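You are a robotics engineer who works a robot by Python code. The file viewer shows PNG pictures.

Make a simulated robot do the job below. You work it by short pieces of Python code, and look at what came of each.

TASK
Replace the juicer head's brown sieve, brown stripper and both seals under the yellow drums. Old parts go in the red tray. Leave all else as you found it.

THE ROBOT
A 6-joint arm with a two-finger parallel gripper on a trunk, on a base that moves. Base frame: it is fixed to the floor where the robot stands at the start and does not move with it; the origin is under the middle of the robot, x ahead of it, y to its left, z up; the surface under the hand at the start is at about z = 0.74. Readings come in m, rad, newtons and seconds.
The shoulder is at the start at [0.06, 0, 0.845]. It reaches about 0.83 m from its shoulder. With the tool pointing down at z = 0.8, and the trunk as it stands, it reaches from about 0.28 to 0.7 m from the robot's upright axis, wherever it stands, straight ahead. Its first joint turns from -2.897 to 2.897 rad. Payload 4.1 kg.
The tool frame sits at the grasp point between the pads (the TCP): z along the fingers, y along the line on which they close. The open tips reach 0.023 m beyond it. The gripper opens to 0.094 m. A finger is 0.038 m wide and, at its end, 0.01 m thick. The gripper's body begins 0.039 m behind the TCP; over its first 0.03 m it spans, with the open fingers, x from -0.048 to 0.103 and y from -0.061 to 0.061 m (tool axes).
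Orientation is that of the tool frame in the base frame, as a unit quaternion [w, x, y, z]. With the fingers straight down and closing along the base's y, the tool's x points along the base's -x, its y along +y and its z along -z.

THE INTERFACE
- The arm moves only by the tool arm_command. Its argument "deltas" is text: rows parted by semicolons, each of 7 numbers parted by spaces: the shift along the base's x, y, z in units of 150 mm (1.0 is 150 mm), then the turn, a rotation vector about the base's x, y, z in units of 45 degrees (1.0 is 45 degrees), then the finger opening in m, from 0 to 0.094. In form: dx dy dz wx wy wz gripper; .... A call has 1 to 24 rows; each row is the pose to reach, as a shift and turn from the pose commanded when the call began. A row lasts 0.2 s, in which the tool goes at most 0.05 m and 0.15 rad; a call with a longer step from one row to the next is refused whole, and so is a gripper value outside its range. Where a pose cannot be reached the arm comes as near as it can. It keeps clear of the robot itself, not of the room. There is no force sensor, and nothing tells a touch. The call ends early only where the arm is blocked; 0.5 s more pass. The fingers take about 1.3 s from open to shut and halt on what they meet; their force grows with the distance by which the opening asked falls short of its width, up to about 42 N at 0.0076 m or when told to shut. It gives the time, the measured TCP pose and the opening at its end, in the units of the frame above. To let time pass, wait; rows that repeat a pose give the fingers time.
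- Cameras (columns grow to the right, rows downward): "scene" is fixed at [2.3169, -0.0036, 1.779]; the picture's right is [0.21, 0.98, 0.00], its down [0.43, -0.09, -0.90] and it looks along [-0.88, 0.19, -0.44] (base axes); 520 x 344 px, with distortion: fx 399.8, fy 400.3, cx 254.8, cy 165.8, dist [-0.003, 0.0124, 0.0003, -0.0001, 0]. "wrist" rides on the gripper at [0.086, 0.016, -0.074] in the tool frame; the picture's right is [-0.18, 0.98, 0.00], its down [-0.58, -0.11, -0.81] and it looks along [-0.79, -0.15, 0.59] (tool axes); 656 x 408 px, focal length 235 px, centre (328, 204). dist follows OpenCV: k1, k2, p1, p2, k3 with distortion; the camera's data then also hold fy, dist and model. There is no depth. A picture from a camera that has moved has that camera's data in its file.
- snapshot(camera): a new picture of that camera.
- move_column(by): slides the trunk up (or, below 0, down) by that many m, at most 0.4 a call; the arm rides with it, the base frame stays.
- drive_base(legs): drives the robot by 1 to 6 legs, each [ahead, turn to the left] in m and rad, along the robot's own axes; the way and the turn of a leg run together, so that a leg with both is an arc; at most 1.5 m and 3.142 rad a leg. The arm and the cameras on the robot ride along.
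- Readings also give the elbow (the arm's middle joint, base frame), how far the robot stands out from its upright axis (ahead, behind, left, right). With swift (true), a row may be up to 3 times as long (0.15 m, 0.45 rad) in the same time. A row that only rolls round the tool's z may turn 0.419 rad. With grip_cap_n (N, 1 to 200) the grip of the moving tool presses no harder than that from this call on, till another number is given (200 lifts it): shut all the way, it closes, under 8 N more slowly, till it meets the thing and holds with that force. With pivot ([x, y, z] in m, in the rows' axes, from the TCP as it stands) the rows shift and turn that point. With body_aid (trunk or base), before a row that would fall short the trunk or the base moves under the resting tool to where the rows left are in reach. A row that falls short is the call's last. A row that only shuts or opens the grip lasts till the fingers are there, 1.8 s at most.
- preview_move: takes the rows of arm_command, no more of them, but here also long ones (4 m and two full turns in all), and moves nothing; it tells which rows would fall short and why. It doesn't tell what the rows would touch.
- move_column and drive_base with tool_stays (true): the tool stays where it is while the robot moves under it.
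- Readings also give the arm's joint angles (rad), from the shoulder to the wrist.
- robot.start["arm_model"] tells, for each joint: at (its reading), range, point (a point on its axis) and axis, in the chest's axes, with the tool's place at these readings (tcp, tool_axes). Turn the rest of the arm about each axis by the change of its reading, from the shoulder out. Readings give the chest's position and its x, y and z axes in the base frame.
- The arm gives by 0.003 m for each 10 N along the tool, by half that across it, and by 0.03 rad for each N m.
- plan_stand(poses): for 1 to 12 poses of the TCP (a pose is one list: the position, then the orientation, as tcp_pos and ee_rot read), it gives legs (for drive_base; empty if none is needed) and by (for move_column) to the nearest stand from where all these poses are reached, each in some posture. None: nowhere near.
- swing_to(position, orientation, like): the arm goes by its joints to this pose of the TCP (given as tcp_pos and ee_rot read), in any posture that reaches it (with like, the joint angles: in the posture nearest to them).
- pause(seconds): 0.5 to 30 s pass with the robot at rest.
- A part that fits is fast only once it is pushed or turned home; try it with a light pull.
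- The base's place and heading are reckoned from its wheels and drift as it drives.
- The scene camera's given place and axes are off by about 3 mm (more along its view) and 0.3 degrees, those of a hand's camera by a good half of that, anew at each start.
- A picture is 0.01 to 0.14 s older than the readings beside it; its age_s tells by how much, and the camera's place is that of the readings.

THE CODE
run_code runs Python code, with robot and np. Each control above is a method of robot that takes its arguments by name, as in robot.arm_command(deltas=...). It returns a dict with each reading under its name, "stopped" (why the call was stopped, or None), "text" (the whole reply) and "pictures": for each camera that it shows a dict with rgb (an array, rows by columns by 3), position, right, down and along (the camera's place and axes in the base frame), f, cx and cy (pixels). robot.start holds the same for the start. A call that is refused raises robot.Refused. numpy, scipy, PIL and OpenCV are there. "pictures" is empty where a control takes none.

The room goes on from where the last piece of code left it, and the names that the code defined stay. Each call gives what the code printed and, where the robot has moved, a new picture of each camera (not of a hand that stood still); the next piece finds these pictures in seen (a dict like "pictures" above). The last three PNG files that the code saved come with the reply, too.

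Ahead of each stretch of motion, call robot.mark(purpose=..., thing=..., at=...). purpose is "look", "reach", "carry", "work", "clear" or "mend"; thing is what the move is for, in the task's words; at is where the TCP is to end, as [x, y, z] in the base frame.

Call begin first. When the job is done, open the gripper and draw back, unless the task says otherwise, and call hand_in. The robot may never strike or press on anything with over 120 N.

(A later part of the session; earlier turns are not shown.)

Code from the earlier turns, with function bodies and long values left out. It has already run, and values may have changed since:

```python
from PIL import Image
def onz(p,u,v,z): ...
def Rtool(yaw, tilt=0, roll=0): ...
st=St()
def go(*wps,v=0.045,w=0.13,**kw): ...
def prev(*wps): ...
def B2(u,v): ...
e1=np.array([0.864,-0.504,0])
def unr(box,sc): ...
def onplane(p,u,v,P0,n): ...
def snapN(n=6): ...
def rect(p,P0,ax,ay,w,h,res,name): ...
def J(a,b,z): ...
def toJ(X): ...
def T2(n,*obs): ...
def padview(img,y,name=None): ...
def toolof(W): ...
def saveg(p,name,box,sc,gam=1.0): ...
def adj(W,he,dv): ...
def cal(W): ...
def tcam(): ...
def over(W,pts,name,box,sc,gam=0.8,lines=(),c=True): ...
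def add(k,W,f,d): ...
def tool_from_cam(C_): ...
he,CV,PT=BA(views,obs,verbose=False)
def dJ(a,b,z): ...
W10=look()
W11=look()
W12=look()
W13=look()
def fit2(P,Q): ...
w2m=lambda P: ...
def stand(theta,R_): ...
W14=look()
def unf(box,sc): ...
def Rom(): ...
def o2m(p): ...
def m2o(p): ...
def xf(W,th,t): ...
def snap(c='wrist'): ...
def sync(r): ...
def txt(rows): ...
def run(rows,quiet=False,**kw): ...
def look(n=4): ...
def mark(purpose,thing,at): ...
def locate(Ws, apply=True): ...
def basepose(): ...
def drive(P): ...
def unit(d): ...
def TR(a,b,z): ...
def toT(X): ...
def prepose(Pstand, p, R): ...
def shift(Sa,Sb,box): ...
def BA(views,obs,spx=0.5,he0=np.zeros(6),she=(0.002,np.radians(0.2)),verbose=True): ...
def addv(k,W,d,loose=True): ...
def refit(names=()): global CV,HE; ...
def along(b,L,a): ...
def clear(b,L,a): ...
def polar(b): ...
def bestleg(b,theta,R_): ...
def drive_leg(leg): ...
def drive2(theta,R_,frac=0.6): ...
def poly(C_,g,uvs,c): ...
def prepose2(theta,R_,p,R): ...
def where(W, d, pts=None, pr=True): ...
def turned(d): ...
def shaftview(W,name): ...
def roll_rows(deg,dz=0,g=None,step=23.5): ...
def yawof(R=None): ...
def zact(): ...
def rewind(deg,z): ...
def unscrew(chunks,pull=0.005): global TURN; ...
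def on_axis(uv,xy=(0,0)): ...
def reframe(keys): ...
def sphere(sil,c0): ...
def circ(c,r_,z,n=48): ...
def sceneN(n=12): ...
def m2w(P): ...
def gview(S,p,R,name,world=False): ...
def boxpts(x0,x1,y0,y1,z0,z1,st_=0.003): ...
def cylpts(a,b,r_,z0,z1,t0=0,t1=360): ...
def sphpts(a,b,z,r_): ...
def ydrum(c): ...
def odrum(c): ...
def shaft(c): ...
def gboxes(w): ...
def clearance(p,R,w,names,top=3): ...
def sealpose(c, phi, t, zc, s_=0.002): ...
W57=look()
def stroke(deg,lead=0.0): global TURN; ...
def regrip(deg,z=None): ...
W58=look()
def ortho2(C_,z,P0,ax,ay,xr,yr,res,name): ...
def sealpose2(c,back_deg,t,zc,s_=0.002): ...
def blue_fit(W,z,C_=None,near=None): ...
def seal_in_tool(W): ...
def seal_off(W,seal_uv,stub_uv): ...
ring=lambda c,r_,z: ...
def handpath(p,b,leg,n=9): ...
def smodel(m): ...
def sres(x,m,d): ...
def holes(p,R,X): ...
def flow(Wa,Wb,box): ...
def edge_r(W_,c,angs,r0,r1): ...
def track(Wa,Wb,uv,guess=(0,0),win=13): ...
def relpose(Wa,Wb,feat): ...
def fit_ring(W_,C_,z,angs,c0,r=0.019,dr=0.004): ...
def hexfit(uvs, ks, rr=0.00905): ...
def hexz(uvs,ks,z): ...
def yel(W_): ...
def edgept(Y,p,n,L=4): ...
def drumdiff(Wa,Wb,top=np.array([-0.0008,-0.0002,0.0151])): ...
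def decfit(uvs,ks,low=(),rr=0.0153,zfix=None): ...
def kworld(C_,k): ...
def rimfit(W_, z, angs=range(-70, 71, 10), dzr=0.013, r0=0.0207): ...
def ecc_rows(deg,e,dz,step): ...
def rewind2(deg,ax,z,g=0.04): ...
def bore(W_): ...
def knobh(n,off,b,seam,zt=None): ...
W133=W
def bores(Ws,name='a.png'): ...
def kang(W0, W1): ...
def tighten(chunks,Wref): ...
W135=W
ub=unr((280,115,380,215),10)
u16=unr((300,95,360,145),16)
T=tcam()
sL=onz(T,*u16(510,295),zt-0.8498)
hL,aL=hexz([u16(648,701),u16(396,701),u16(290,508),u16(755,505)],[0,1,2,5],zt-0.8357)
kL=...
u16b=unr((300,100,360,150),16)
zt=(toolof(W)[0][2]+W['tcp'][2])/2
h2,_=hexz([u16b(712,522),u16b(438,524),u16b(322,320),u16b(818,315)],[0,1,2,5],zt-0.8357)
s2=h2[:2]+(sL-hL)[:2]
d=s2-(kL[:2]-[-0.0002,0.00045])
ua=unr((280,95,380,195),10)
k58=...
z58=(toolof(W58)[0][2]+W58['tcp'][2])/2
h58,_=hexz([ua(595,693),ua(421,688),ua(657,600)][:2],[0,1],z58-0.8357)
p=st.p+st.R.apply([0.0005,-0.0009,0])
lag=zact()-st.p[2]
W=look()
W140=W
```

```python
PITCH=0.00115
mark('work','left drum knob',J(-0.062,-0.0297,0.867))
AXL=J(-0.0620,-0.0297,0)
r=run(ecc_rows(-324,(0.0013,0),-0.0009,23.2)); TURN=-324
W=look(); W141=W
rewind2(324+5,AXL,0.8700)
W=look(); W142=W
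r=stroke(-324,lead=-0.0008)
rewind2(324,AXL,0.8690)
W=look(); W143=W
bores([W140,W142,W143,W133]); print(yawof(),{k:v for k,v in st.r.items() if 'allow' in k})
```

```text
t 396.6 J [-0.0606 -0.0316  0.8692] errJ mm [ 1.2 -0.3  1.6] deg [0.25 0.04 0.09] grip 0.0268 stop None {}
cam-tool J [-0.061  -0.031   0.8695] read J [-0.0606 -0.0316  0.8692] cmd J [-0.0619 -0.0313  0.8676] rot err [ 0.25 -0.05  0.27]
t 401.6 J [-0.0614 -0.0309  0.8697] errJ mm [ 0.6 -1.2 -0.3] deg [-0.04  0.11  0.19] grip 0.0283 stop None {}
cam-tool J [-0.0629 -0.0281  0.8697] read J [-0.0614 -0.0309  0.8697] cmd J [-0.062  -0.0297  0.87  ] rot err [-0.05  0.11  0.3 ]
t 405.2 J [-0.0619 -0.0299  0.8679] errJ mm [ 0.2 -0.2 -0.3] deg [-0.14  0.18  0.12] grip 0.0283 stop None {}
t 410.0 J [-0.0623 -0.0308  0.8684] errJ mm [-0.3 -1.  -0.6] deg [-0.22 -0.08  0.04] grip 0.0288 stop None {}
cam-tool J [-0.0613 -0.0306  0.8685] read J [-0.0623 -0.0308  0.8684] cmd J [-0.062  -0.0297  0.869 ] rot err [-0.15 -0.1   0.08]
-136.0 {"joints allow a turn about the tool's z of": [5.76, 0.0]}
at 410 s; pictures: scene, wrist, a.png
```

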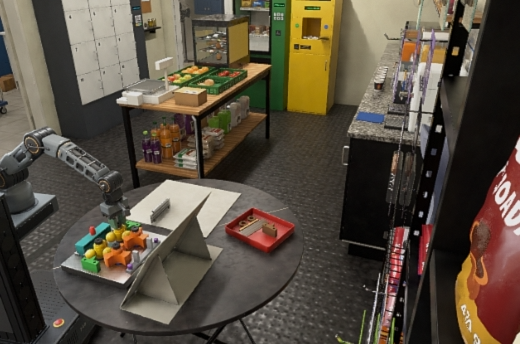

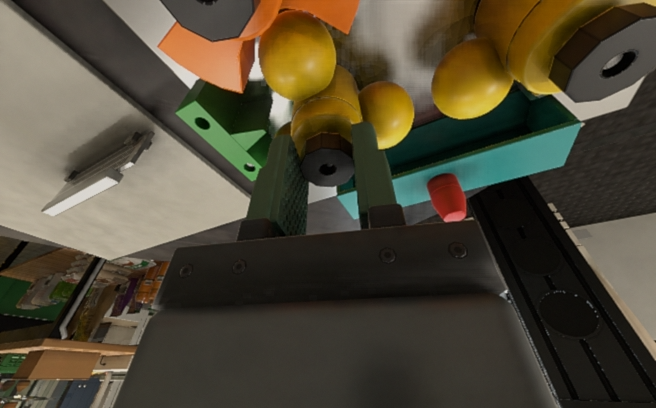

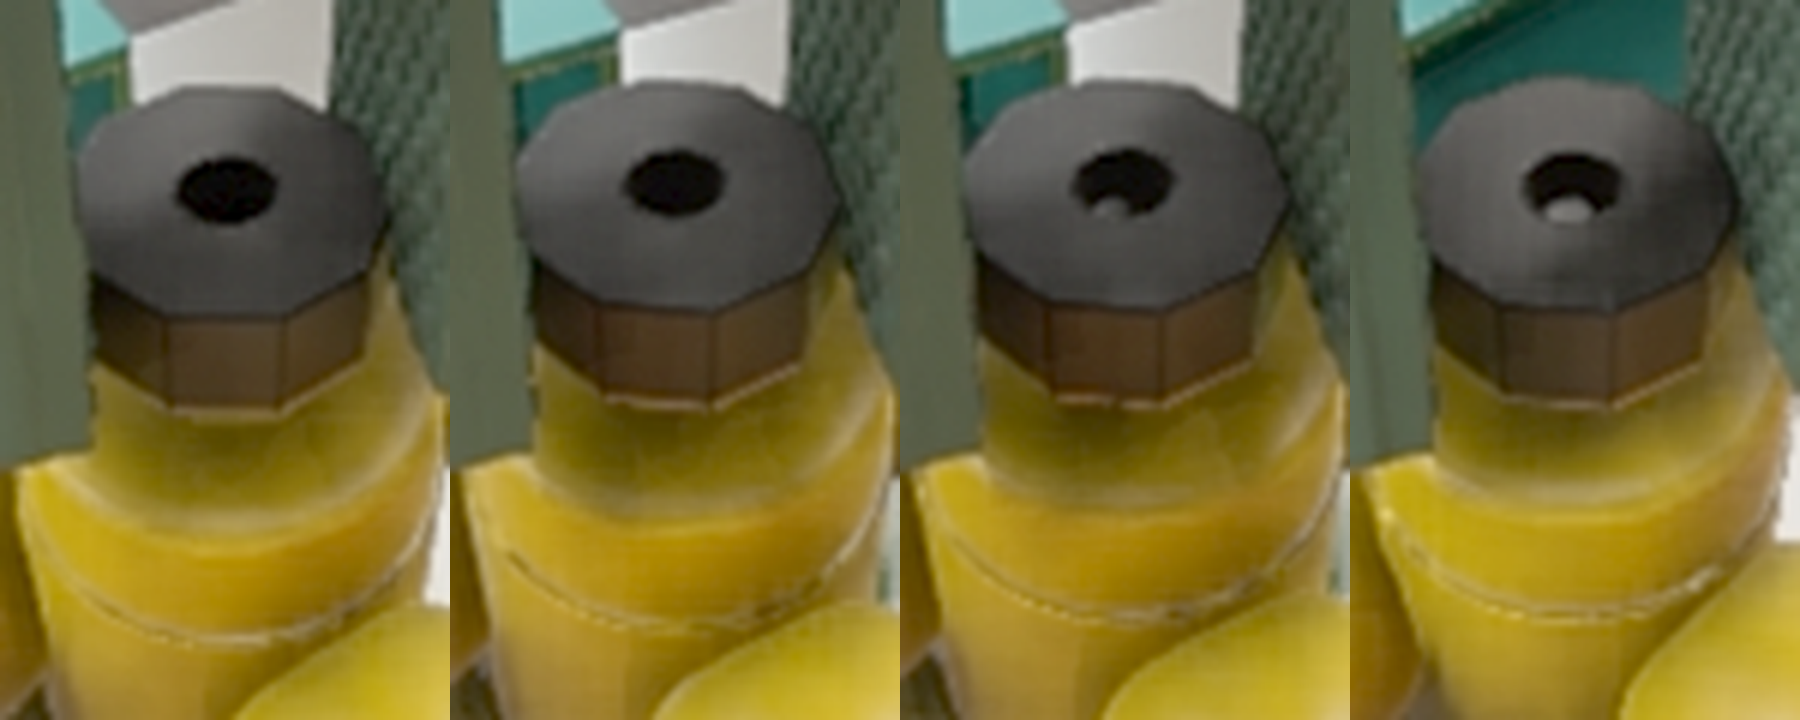

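```python
r=stroke(-324,lead=-0.0005)
rewind2(180,AXL,0.8678)
W=look(); W144=W
g0=st.r['gripper_width']
tighten([92,16,12,12,15,20,20],W144)
W=look(); W145=W
bores([W144,W145,W57]); print(yawof())
```

```text
t 413.5 J [-0.0623 -0.0308  0.8666] errJ mm [-0.3 -1.1 -0.9] deg [-0.11 -0.23 -0.36] grip 0.0288 stop None {}
t 417.1 J [-0.0613 -0.0304  0.8682] errJ mm [ 0.7 -0.7  0.4] deg [0.27 0.21 0.12] grip 0.0286 stop None {}
cam-tool J [-0.0629 -0.0295  0.8669] read J [-0.0613 -0.0304  0.8682] cmd J [-0.062  -0.0297  0.8678] rot err [0.2  0.18 0.06]
t 418.4 J [-0.0608 -0.0307  0.8679] errJ mm [ 1.2 -1.   0.4] deg [ 0.1  -0.13  0.48] grip 0.0286 stop None {}
   TURN -1064 wrist lag 0.48 slip 0.0 grip 0.0286
t 418.9 J [-0.0599 -0.0304  0.8658] errJ mm [ 2.2 -0.7 -1.7] deg [ 0.19 -0.18  0.53] grip 0.0286 stop None {}
   TURN -1080 wrist lag 0.53 slip 0.0 grip 0.0286
t 419.5 J [-0.0627 -0.0291  0.8668] errJ mm [-0.6  0.6 -0.6] deg [-0.03 -0.36  0.35] grip 0.0282 stop None {}
   TURN -1092 wrist lag 0.35 slip -9.1 grip 0.0282
cam-tool J [-0.0642 -0.0291  0.8678] read J [-0.0627 -0.0291  0.8668] cmd J [-0.062  -0.0297  0.8674] rot err [ 0.07 -0.21  0.44]
-40.00000000000001
at 420 s; pictures: scene, wrist, a.png
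```

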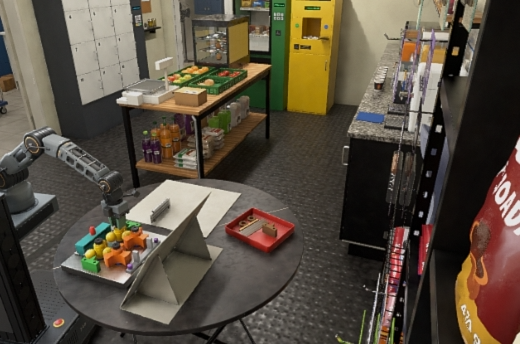

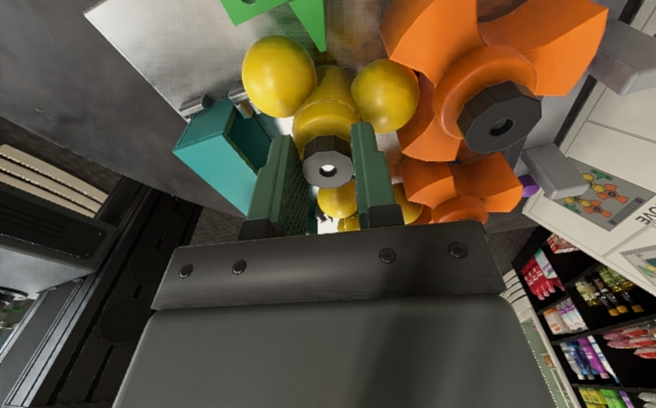

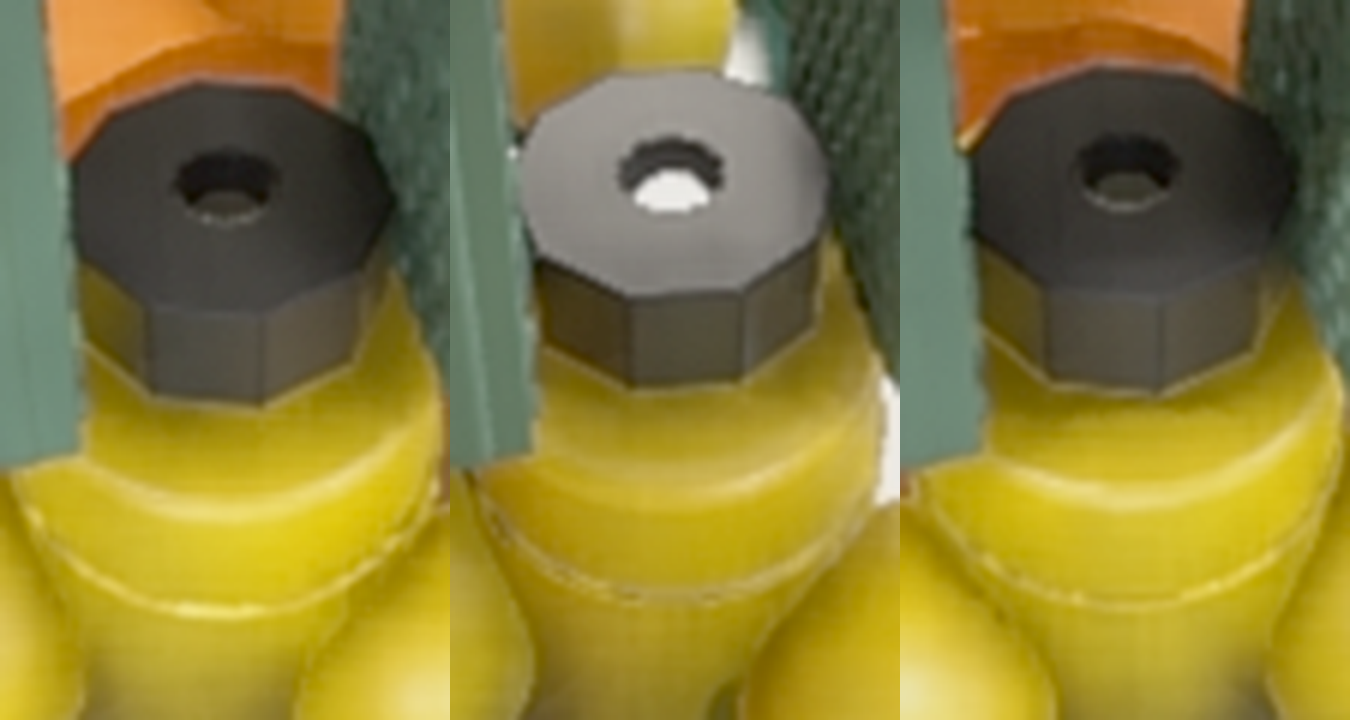

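```python
r=stroke(-12)
W=look(); W146=W
bores([W145,W146,W135]); print(yawof(),kang(W145,W146))
nsC=(PT['nsL']+PT['nsR'])/2; dirS=(PT['nsR']-PT['nsL']); dirS[2]=0; dirS/=np.linalg.norm(dirS); print(nsC,np.degrees(np.arctan2(dirS[1],dirS[0])),{k:PT[k] for k in PT if k.startswith('ns')})
pN=np.r_[(nsC-0.032*dirS)[:2],0.803+0.0185]; print(pN,np.linalg.norm(pN[:2]-basepose()[:2]))
prev((st.p+[0,0,0.04],Rtool(-40)),(pN+[0,0,0.05],Rtool(-30.5)),(pN,None))
for n in (10,11,12,13,14):
    w_=globals().get('W%d'%n)
    if w_ is not None: print(n,toJ(toolof(w_)[0]),toJ(w_['tcp']) if 'tcp' in w_ else None,yawof(toolof(w_)[1]))
im=np.concatenate([np.array(Image.fromarray((255*(w_['rgb']/255.)**0.7).astype(np.uint8)).crop((200,0,460,260)).resize((468,468),Image.LANCZOS).rotate(180)) for w_ in (W11,W12,W13,W14)],1); Image.fromarray(im).save('c.png')
```

```text
t 420.1 J [-0.0626 -0.0288  0.867 ] errJ mm [-0.6  0.9 -0.4] deg [-0.06 -0.36  1.11] grip 0.0269 stop None {}
cam-tool J [-0.0635 -0.0294  0.8673] read J [-0.0626 -0.0288  0.867 ] cmd J [-0.062  -0.0297  0.8674] rot err [-0.04 -0.15  1.11]
-52.00000000000001 -10.576923076923077
[ 0.651  -0.0595  0.7919] -30.527603103748127 {'nsR': array([ 0.7204, -0.1004,  0.7919]), 'nsFR': array([ 0.6995, -0.0941,  0.8029]), 'nsBR': array([ 0.7045, -0.0858,  0.8032]), 'nsL': array([ 0.5817, -0.0186,  0.7919]), 'nsFL': array([ 0.5973, -0.0336,  0.8032]), 'nsBL': array([ 0.602 , -0.0246,  0.8036])}
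[ 0.6235 -0.0432  0.8215] 0.6743192420361904
would fall short: row 2 (row 2: the arm is stretched; short by 0.004 m and 0.0 rad; another posture of the arm reaches the last pose; with body_aid the robot looks for a place from which the rows are in reach)
10 [-0.0368 -0.0832  0.8465] [-0.0365 -0.0839  0.8461] -30.491139418025092
11 [-0.0364 -0.0827  0.8464] [-0.0363 -0.0822  0.8453] -30.49842709917476
12 [-0.0377 -0.0819  0.8585] [-0.0369 -0.0825  0.8589] -30.457454502044023
13 [-0.0355 -0.0825  0.9546] [-0.0364 -0.0819  0.9528] -30.46122887673069
14 [-0.4145  0.0325  0.9542] [-0.4135  0.0315  0.9536] -96.42762407331763
at 420 s; pictures: scene, wrist, a.png, c.png
```

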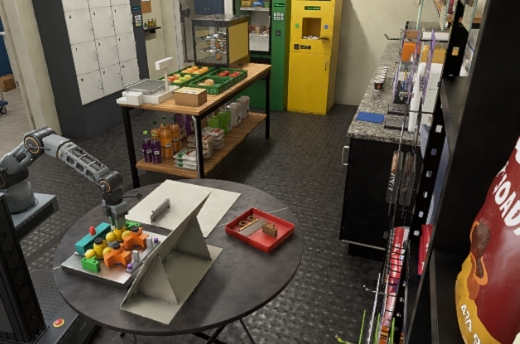

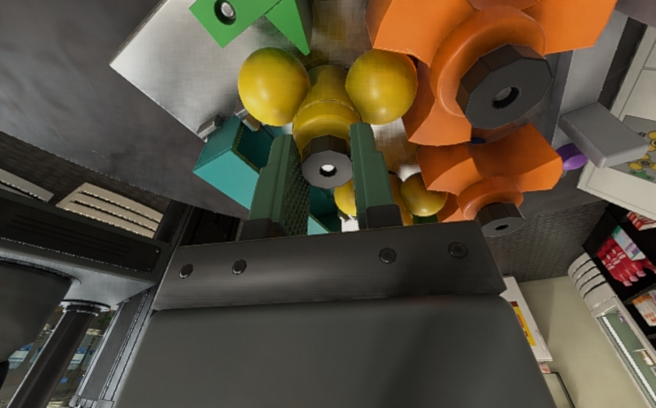

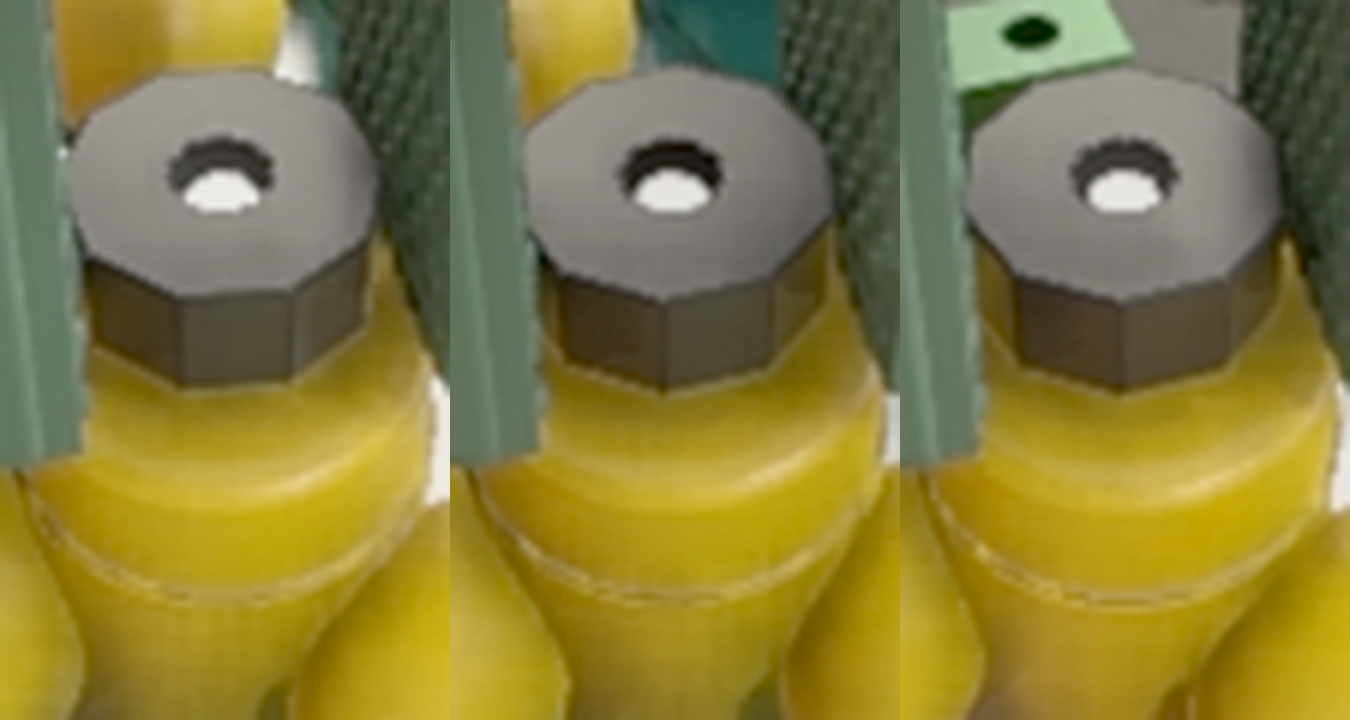

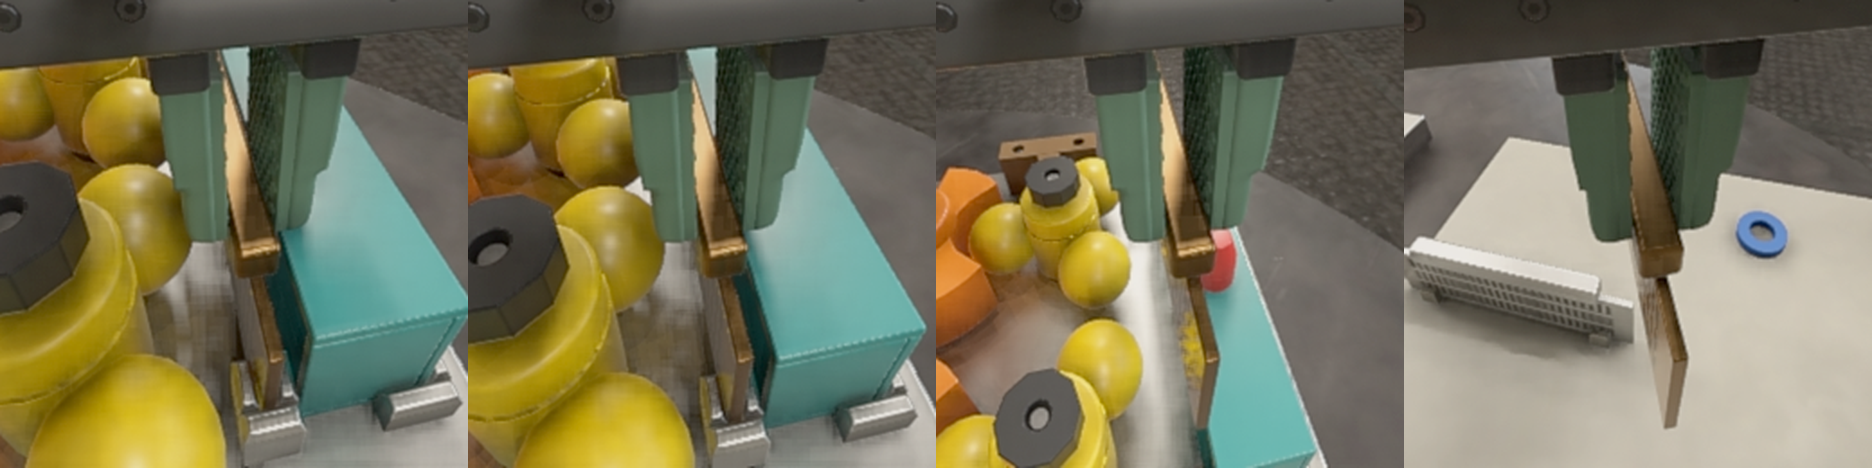

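```python
b=basepose(); print(polar(b))
for th,R_ in [(62,0.78),(60,0.78),(58,0.775)]:
    leg=bestleg(b,th,R_); q=along(b,*leg); sh=q[:2]+0.06*np.array([np.cos(q[2]),np.sin(q[2])])
    print(np.round(leg,3),np.round(polar(q),3),'clear',clear(b,*leg),'reach',np.linalg.norm(pN[:2]-sh).round(3),np.linalg.norm(J(-0.0364,-0.0825,0)[:2]-sh).round(3))
sh=b[:2]+0.06*np.array([np.cos(b[2]),np.sin(b[2])]); print(np.linalg.norm(pN[:2]-sh))
pp,Rp=prepose2(60,0.78,np.r_[pN[:2],0.88],Rtool(-30.5)); print(pp,toJ(pp),yawof(Rp))
prev((st.p+[0,0,0.035],None),(pp,Rp))
```

```text
(np.float64(74.05503934448615), np.float64(0.7921408386753508), np.float64(-5.514300536530485))
[ 0.166 -0.127] [61.977  0.783 -0.714] clear 0.088 reach 0.612 0.561
[ 0.193 -0.158] [59.986  0.782 -0.516] clear 0.087 reach 0.605 0.57
[ 0.221 -0.206] [57.967  0.779 -1.244] clear 0.086 reach 0.596 0.576
0.6552154820860617
[ 0.7018 -0.107   0.88  ] [-0.2529 -0.0185  0.88  ] -21.429250931173904
every row is in reach
at 420 s; pictures: scene, wrist
```

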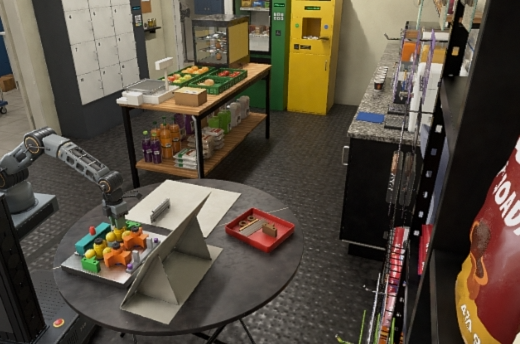

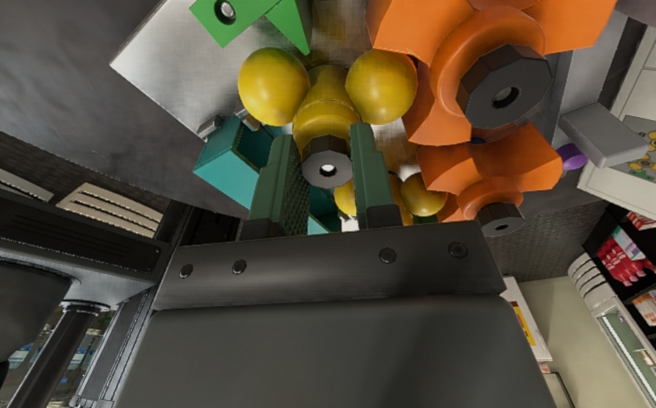

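```python
p=st.p.copy()
mark('clear','left drum knob',p+[0,0,0.035])
go((p,None,0.04),quiet=True)
mark('reach','new sieve',pN)
pp[2]=0.885
go((p+[0,0,0.028],None,None,0.028),(p-0.04*e1+[0,0,0.033],Rtool(-46),0.036),(pp,Rp,0.026),v=0.045)
drive_leg(bestleg(basepose(),60,0.78))
W=look(); W147=W
nm=['nsL','nsR','nsFL','nsBL','nsFR','nsBR','gfar','gnear','plFL','trFL','trBL','red','nutOL','matD']
over(W,[PT[n] for n in nm],'a.png',(0,0,656,408),2,gam=0.8)
```

```text
t 422.5 J [-0.2522 -0.019   0.8858] errJ mm [ 0.8 -0.6  0.8] deg [-0.22  0.05  0.01] grip 0.026 stop None {}
leg [ 0.193 -0.159] clear 0.087
t 424.2 stopped None polar [60.228  0.781 -0.396] grip 0.026
cam-tool J [-0.3524 -0.0045  0.8876] read J [-0.3521 -0.0041  0.8867] cmd J [-0.3523 -0.0043  0.8872] rot err [ 0.1  -0.01  0.17]
at 424 s; pictures: scene, wrist, a.png
```

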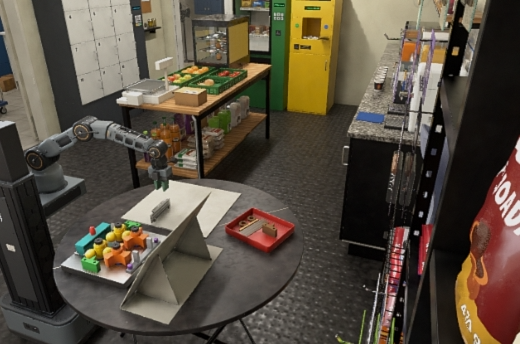

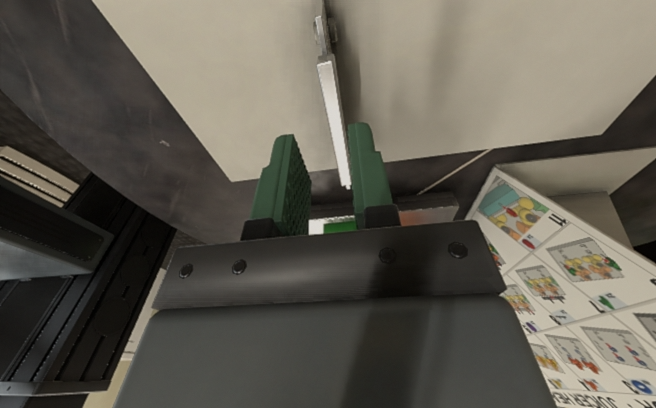

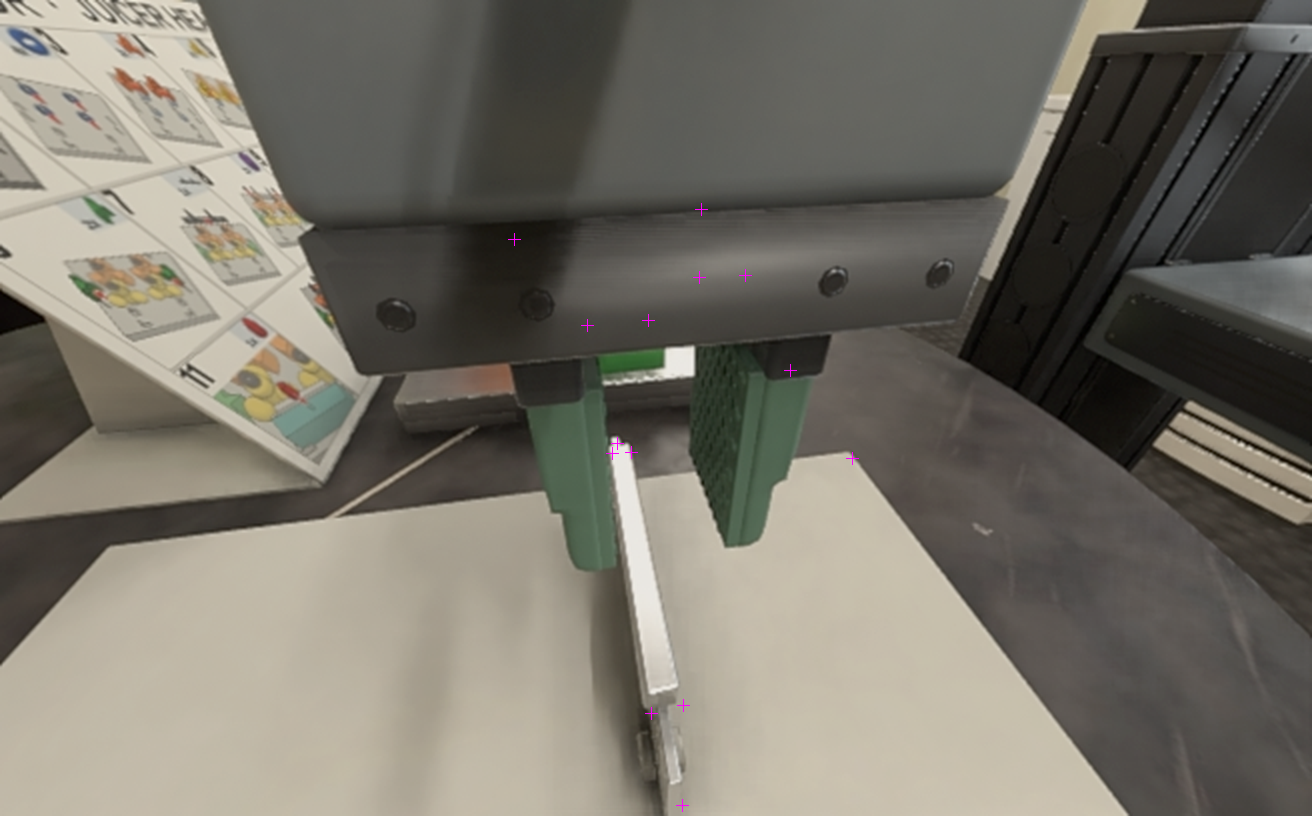

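```python
over(W,[],'a.png',(295,0,355,80),12,gam=1.0)
over(W,[],'b.png',(220,150,370,205),8,gam=1.2)
over(W13,[],'c.png',(290,15,345,130),9,gam=0.6)
```

```text
at 424 s; pictures: a.png, b.png, c.png
```

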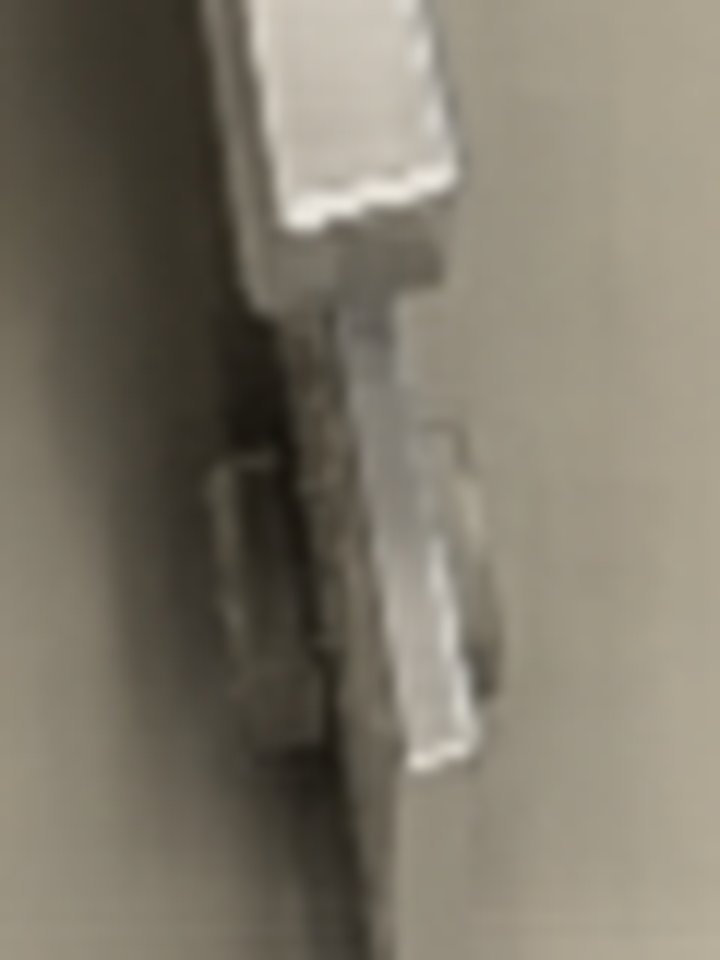

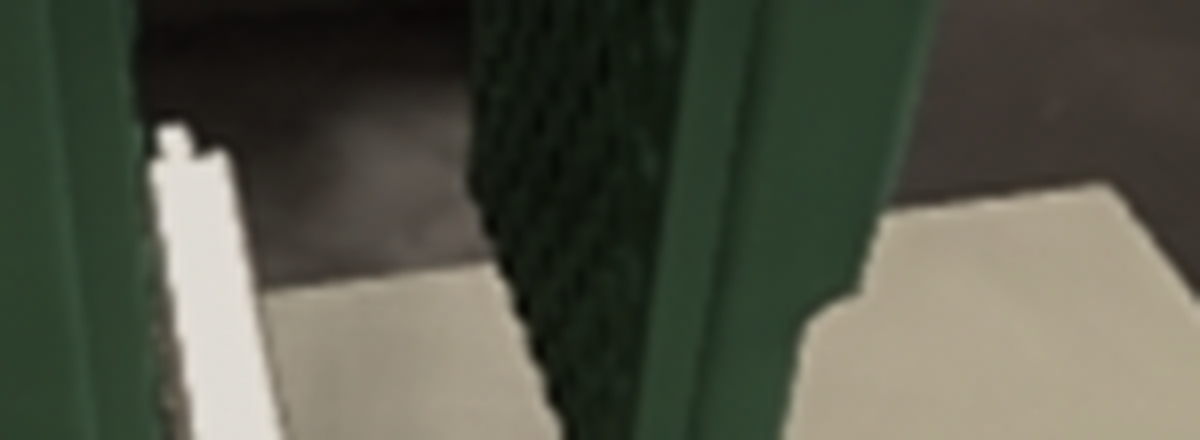

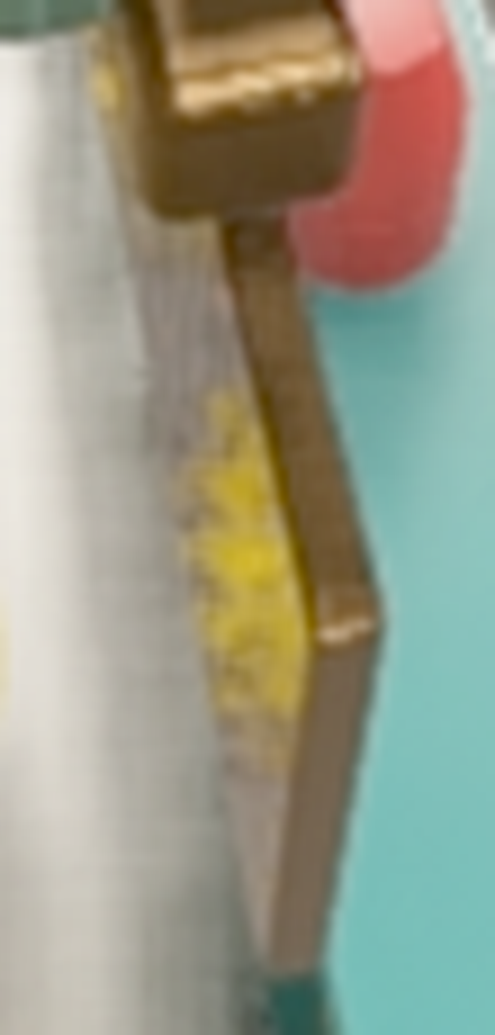

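```python
ua=unr((295,0,355,80),12); ub=unr((220,150,370,205),8); uc=unr((290,15,345,130),9)
d={'nsBL':ua(277,224),'nsFL':ua(463,180),'nsL':ua(444,757),'nsBR':ub(148,163),'nsFR':ub(228,148),'nsR':ub(170,123),'matD':ub(1107,182)}
locate([(W,d)])
C_=cal(W); dz=(toolof(W)[0][2]-W['tcp'][2])/2
E={n:onz(C_,*d[n],PT[n][2]+dz) for n in d}; print({n:(1000*(E[n]-PT[n])).round(1) for n in E})
cL=(E['nsBL']+E['nsFL'])/2; cR=(E['nsBR']+E['nsFR'])/2; v=cR-cL; print(np.linalg.norm(v),np.degrees(np.arctan2(v[1],v[0])),np.linalg.norm(E['nsR']-E['nsL']))
T=tcam()
for z in(0.017,0.018,0.019):
    print(z,'old in hand: rail',onz(T,*uc(172,108),z),onz(T,*uc(365,68),z),'plate top',onz(T,*uc(346,630),z+0.0112),'bottom',onz(T,*uc(293,972),z+0.054))
print(toJ(st.p),yawof())
```

```text
turn deg -0.06 shift at tool mm [-4.8  2.5 -0.3] res [ 0.4 -0.   0.2  0.1 -0.5  0.  -0.4  0.3  0.2 -0.7 -0.3  0.3  0.5 -0.5 -0.3]
{'nsBL': array([-0.2, -0.2,  0.5]), 'nsFL': array([-0.1, -0. ,  0.5]), 'nsL': array([0.2, 0.2, 0.5]), 'nsBR': array([-0.3,  0.7,  0.5]), 'nsFR': array([ 0.6, -0.7,  0.5]), 'nsR': array([-0.3,  0.6,  0.5]), 'matD': array([ 0. , -1.2,  0.5])}
0.1193501690364866 -30.63102157385612 0.16035663770929734
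0.017 old in hand: rail [0.0279 0.0047 0.017 ] [ 0.0275 -0.0052  0.017 ] plate top [0.0479 0.0006 0.0282] bottom [0.0481 0.0014 0.071 ]
0.018 old in hand: rail [0.0273 0.0045 0.018 ] [ 0.0269 -0.0054  0.018 ] plate top [0.0475 0.0005 0.0292] bottom [0.0478 0.0013 0.072 ]
0.019 old in hand: rail [0.0266 0.0044 0.019 ] [ 0.0262 -0.0057  0.019 ] plate top [0.0472 0.0003 0.0302] bottom [0.0475 0.0012 0.073 ]
[-0.3577 -0.0045  0.8872] -30.342055965496016
at 424 s; pictures: none, as the robot has not moved
```

```python
v[2]=0; v/=np.linalg.norm(v); pN=(cL+cR)/2-0.032*v; pN[2]=0.8032+0.0185; RN=Rtool(-30.6)
mark('reach','new sieve',pN)
go((pN+[0,0,0.03],RN,0.022,0.03),(pN+[0,0,0.008],None,0.02,0.015),(pN,None,None,0.008))
W=look(); W148=W
over(W,[PT[n] for n in ['nsBL','nsFL','nsL']],'a.png',(280,15,380,215),5,gam=0.9)
over(W10,[],'b.png',(280,15,380,215),5,gam=0.7)
```

```text
t 425.7 J [-0.351  -0.0042  0.8209] errJ mm [ 1.9 -1.2 -0.8] deg [-0.18  0.18  0.26] grip 0.0198 stop None {}
cam-tool J [-0.3517 -0.0043  0.822 ] read J [-0.351  -0.0042  0.8209] cmd J [-0.3529 -0.0029  0.8217] rot err [-0.07  0.21  0.39]
at 426 s; pictures: scene, wrist, a.png, b.png
```

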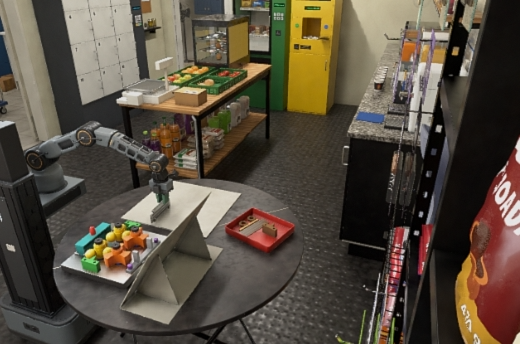

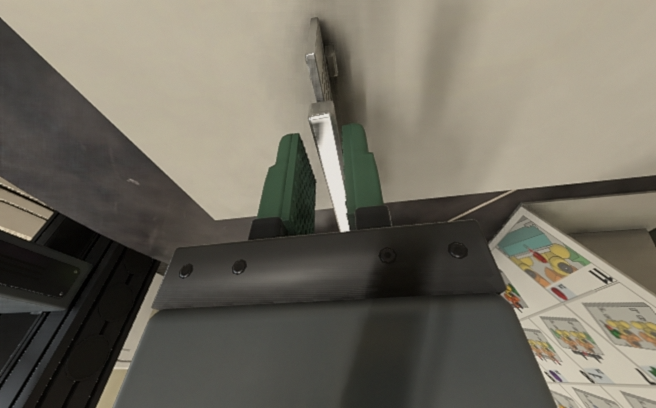

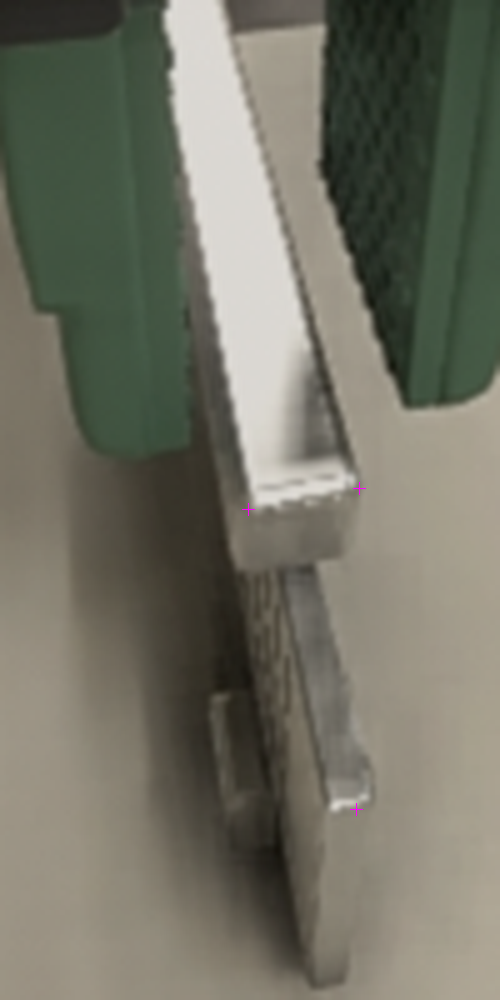

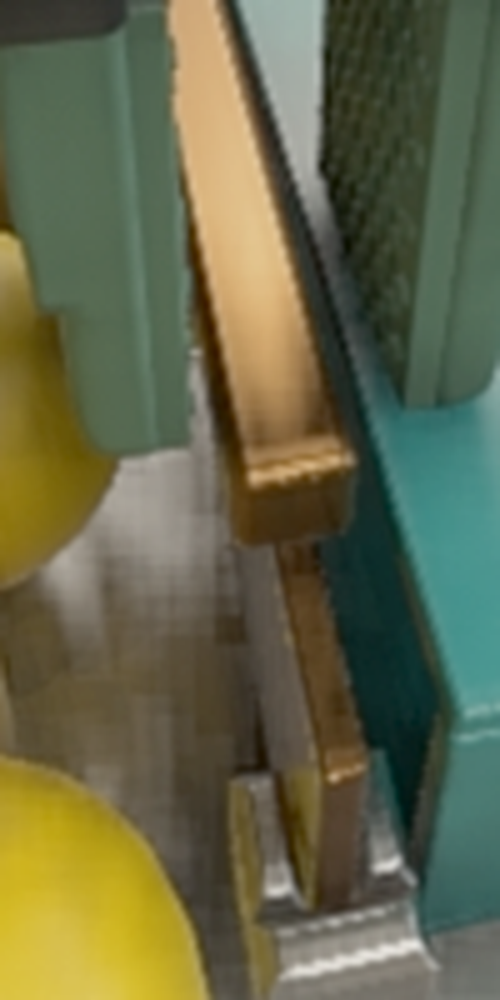

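```python
go((dJ(-0.0006,0.0012,-0.0004),None,None),(None,None,0.0))
W=look(); W149=W
over(W,[],'a.png',(290,10,345,130),9,gam=0.9)
over(W13,[],'b.png',(290,10,345,130),9,gam=0.6)
```

```text
t 426.5 J [-0.3518 -0.0031  0.8216] errJ mm [ 1.7 -1.4  0.3] deg [-0.15  0.29  0.01] grip 0.0113 stop None {}
cam-tool J [-0.3518 -0.0017  0.8237] read J [-0.3518 -0.0031  0.8216] cmd J [-0.3535 -0.0017  0.8213] rot err [-0.16  0.08  0.02]
at 427 s; pictures: scene, wrist, a.png, b.png
```

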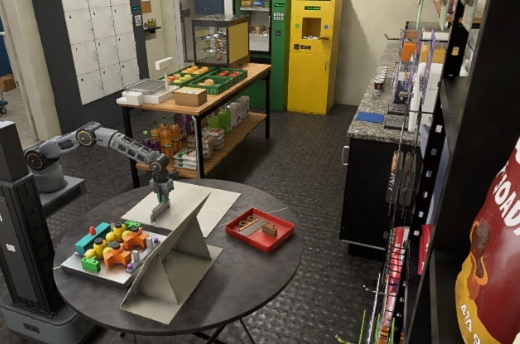

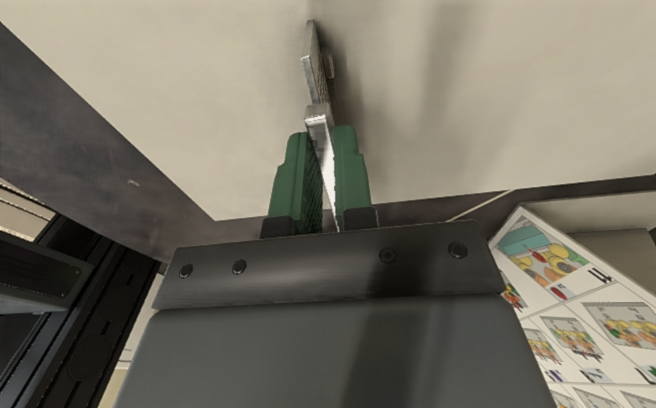

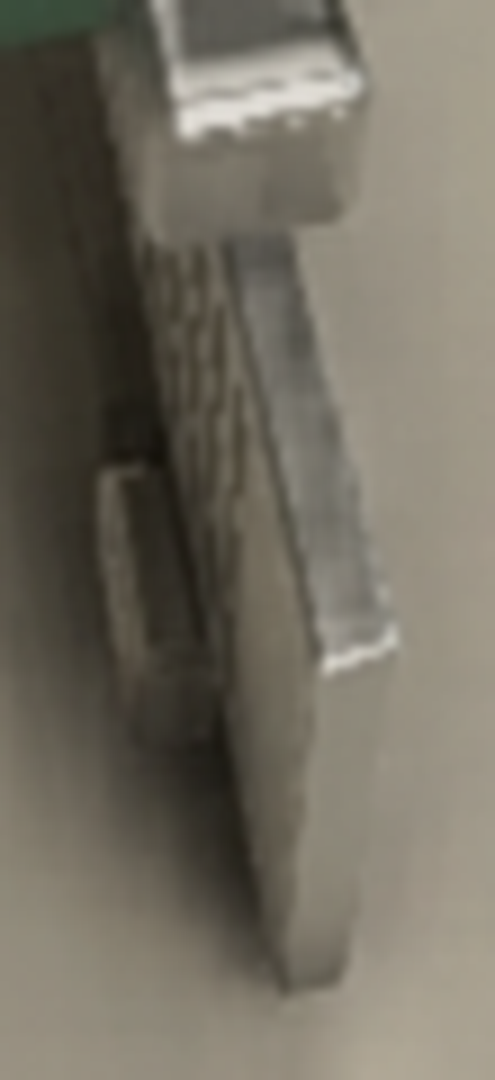

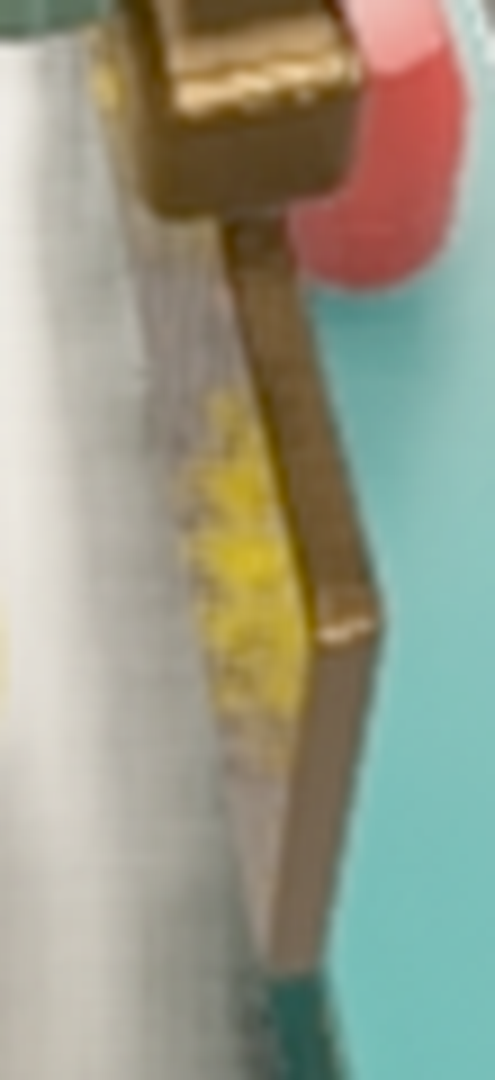

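```python
pV=J(-0.0352,-0.0822,0.846); RV=Rtool(-30.5)
mark('carry','new sieve',pV)
ph=pV.copy(); ph[2]=0.9535
p0=st.p.copy()
go((p0+[0,0,0.022],None,None,0.011),(p0+[0,0,0.06],None,None,0.03),(J(-0.31,-0.02,0.925),RV,None),(J(-0.21,-0.055,0.9535),None,None),(J(-0.07,-0.078,0.9535),None,None),(ph,None,None,0.02),v=0.04)
W=look(); W150=W
nm=['nutOL','nutOR','trBR','trFR','trBL','trFL','red','plFR','plBR']
over(W,[PT[n] for n in nm],'a.png',(140,0,540,240),3,gam=0.7)
over(W13,[PT[n] for n in nm],'b.png',(140,0,540,240),3,gam=0.7)
over(W,[],'c.png',(290,10,345,130),9,gam=0.9)
```

```text
t 430.1 J [-0.0341 -0.0831  0.9544] errJ mm [ 1.1 -0.8  0.9] deg [-0.04 -0.11  0.05] grip 0.0113 stop None {}
cam-tool J [-0.0338 -0.0805  0.9543] read J [-0.0341 -0.0831  0.9544] cmd J [-0.0352 -0.0822  0.9535] rot err [-0.08 -0.11  0.05]
at 430 s; pictures: scene, wrist, a.png, b.png, c.png
```

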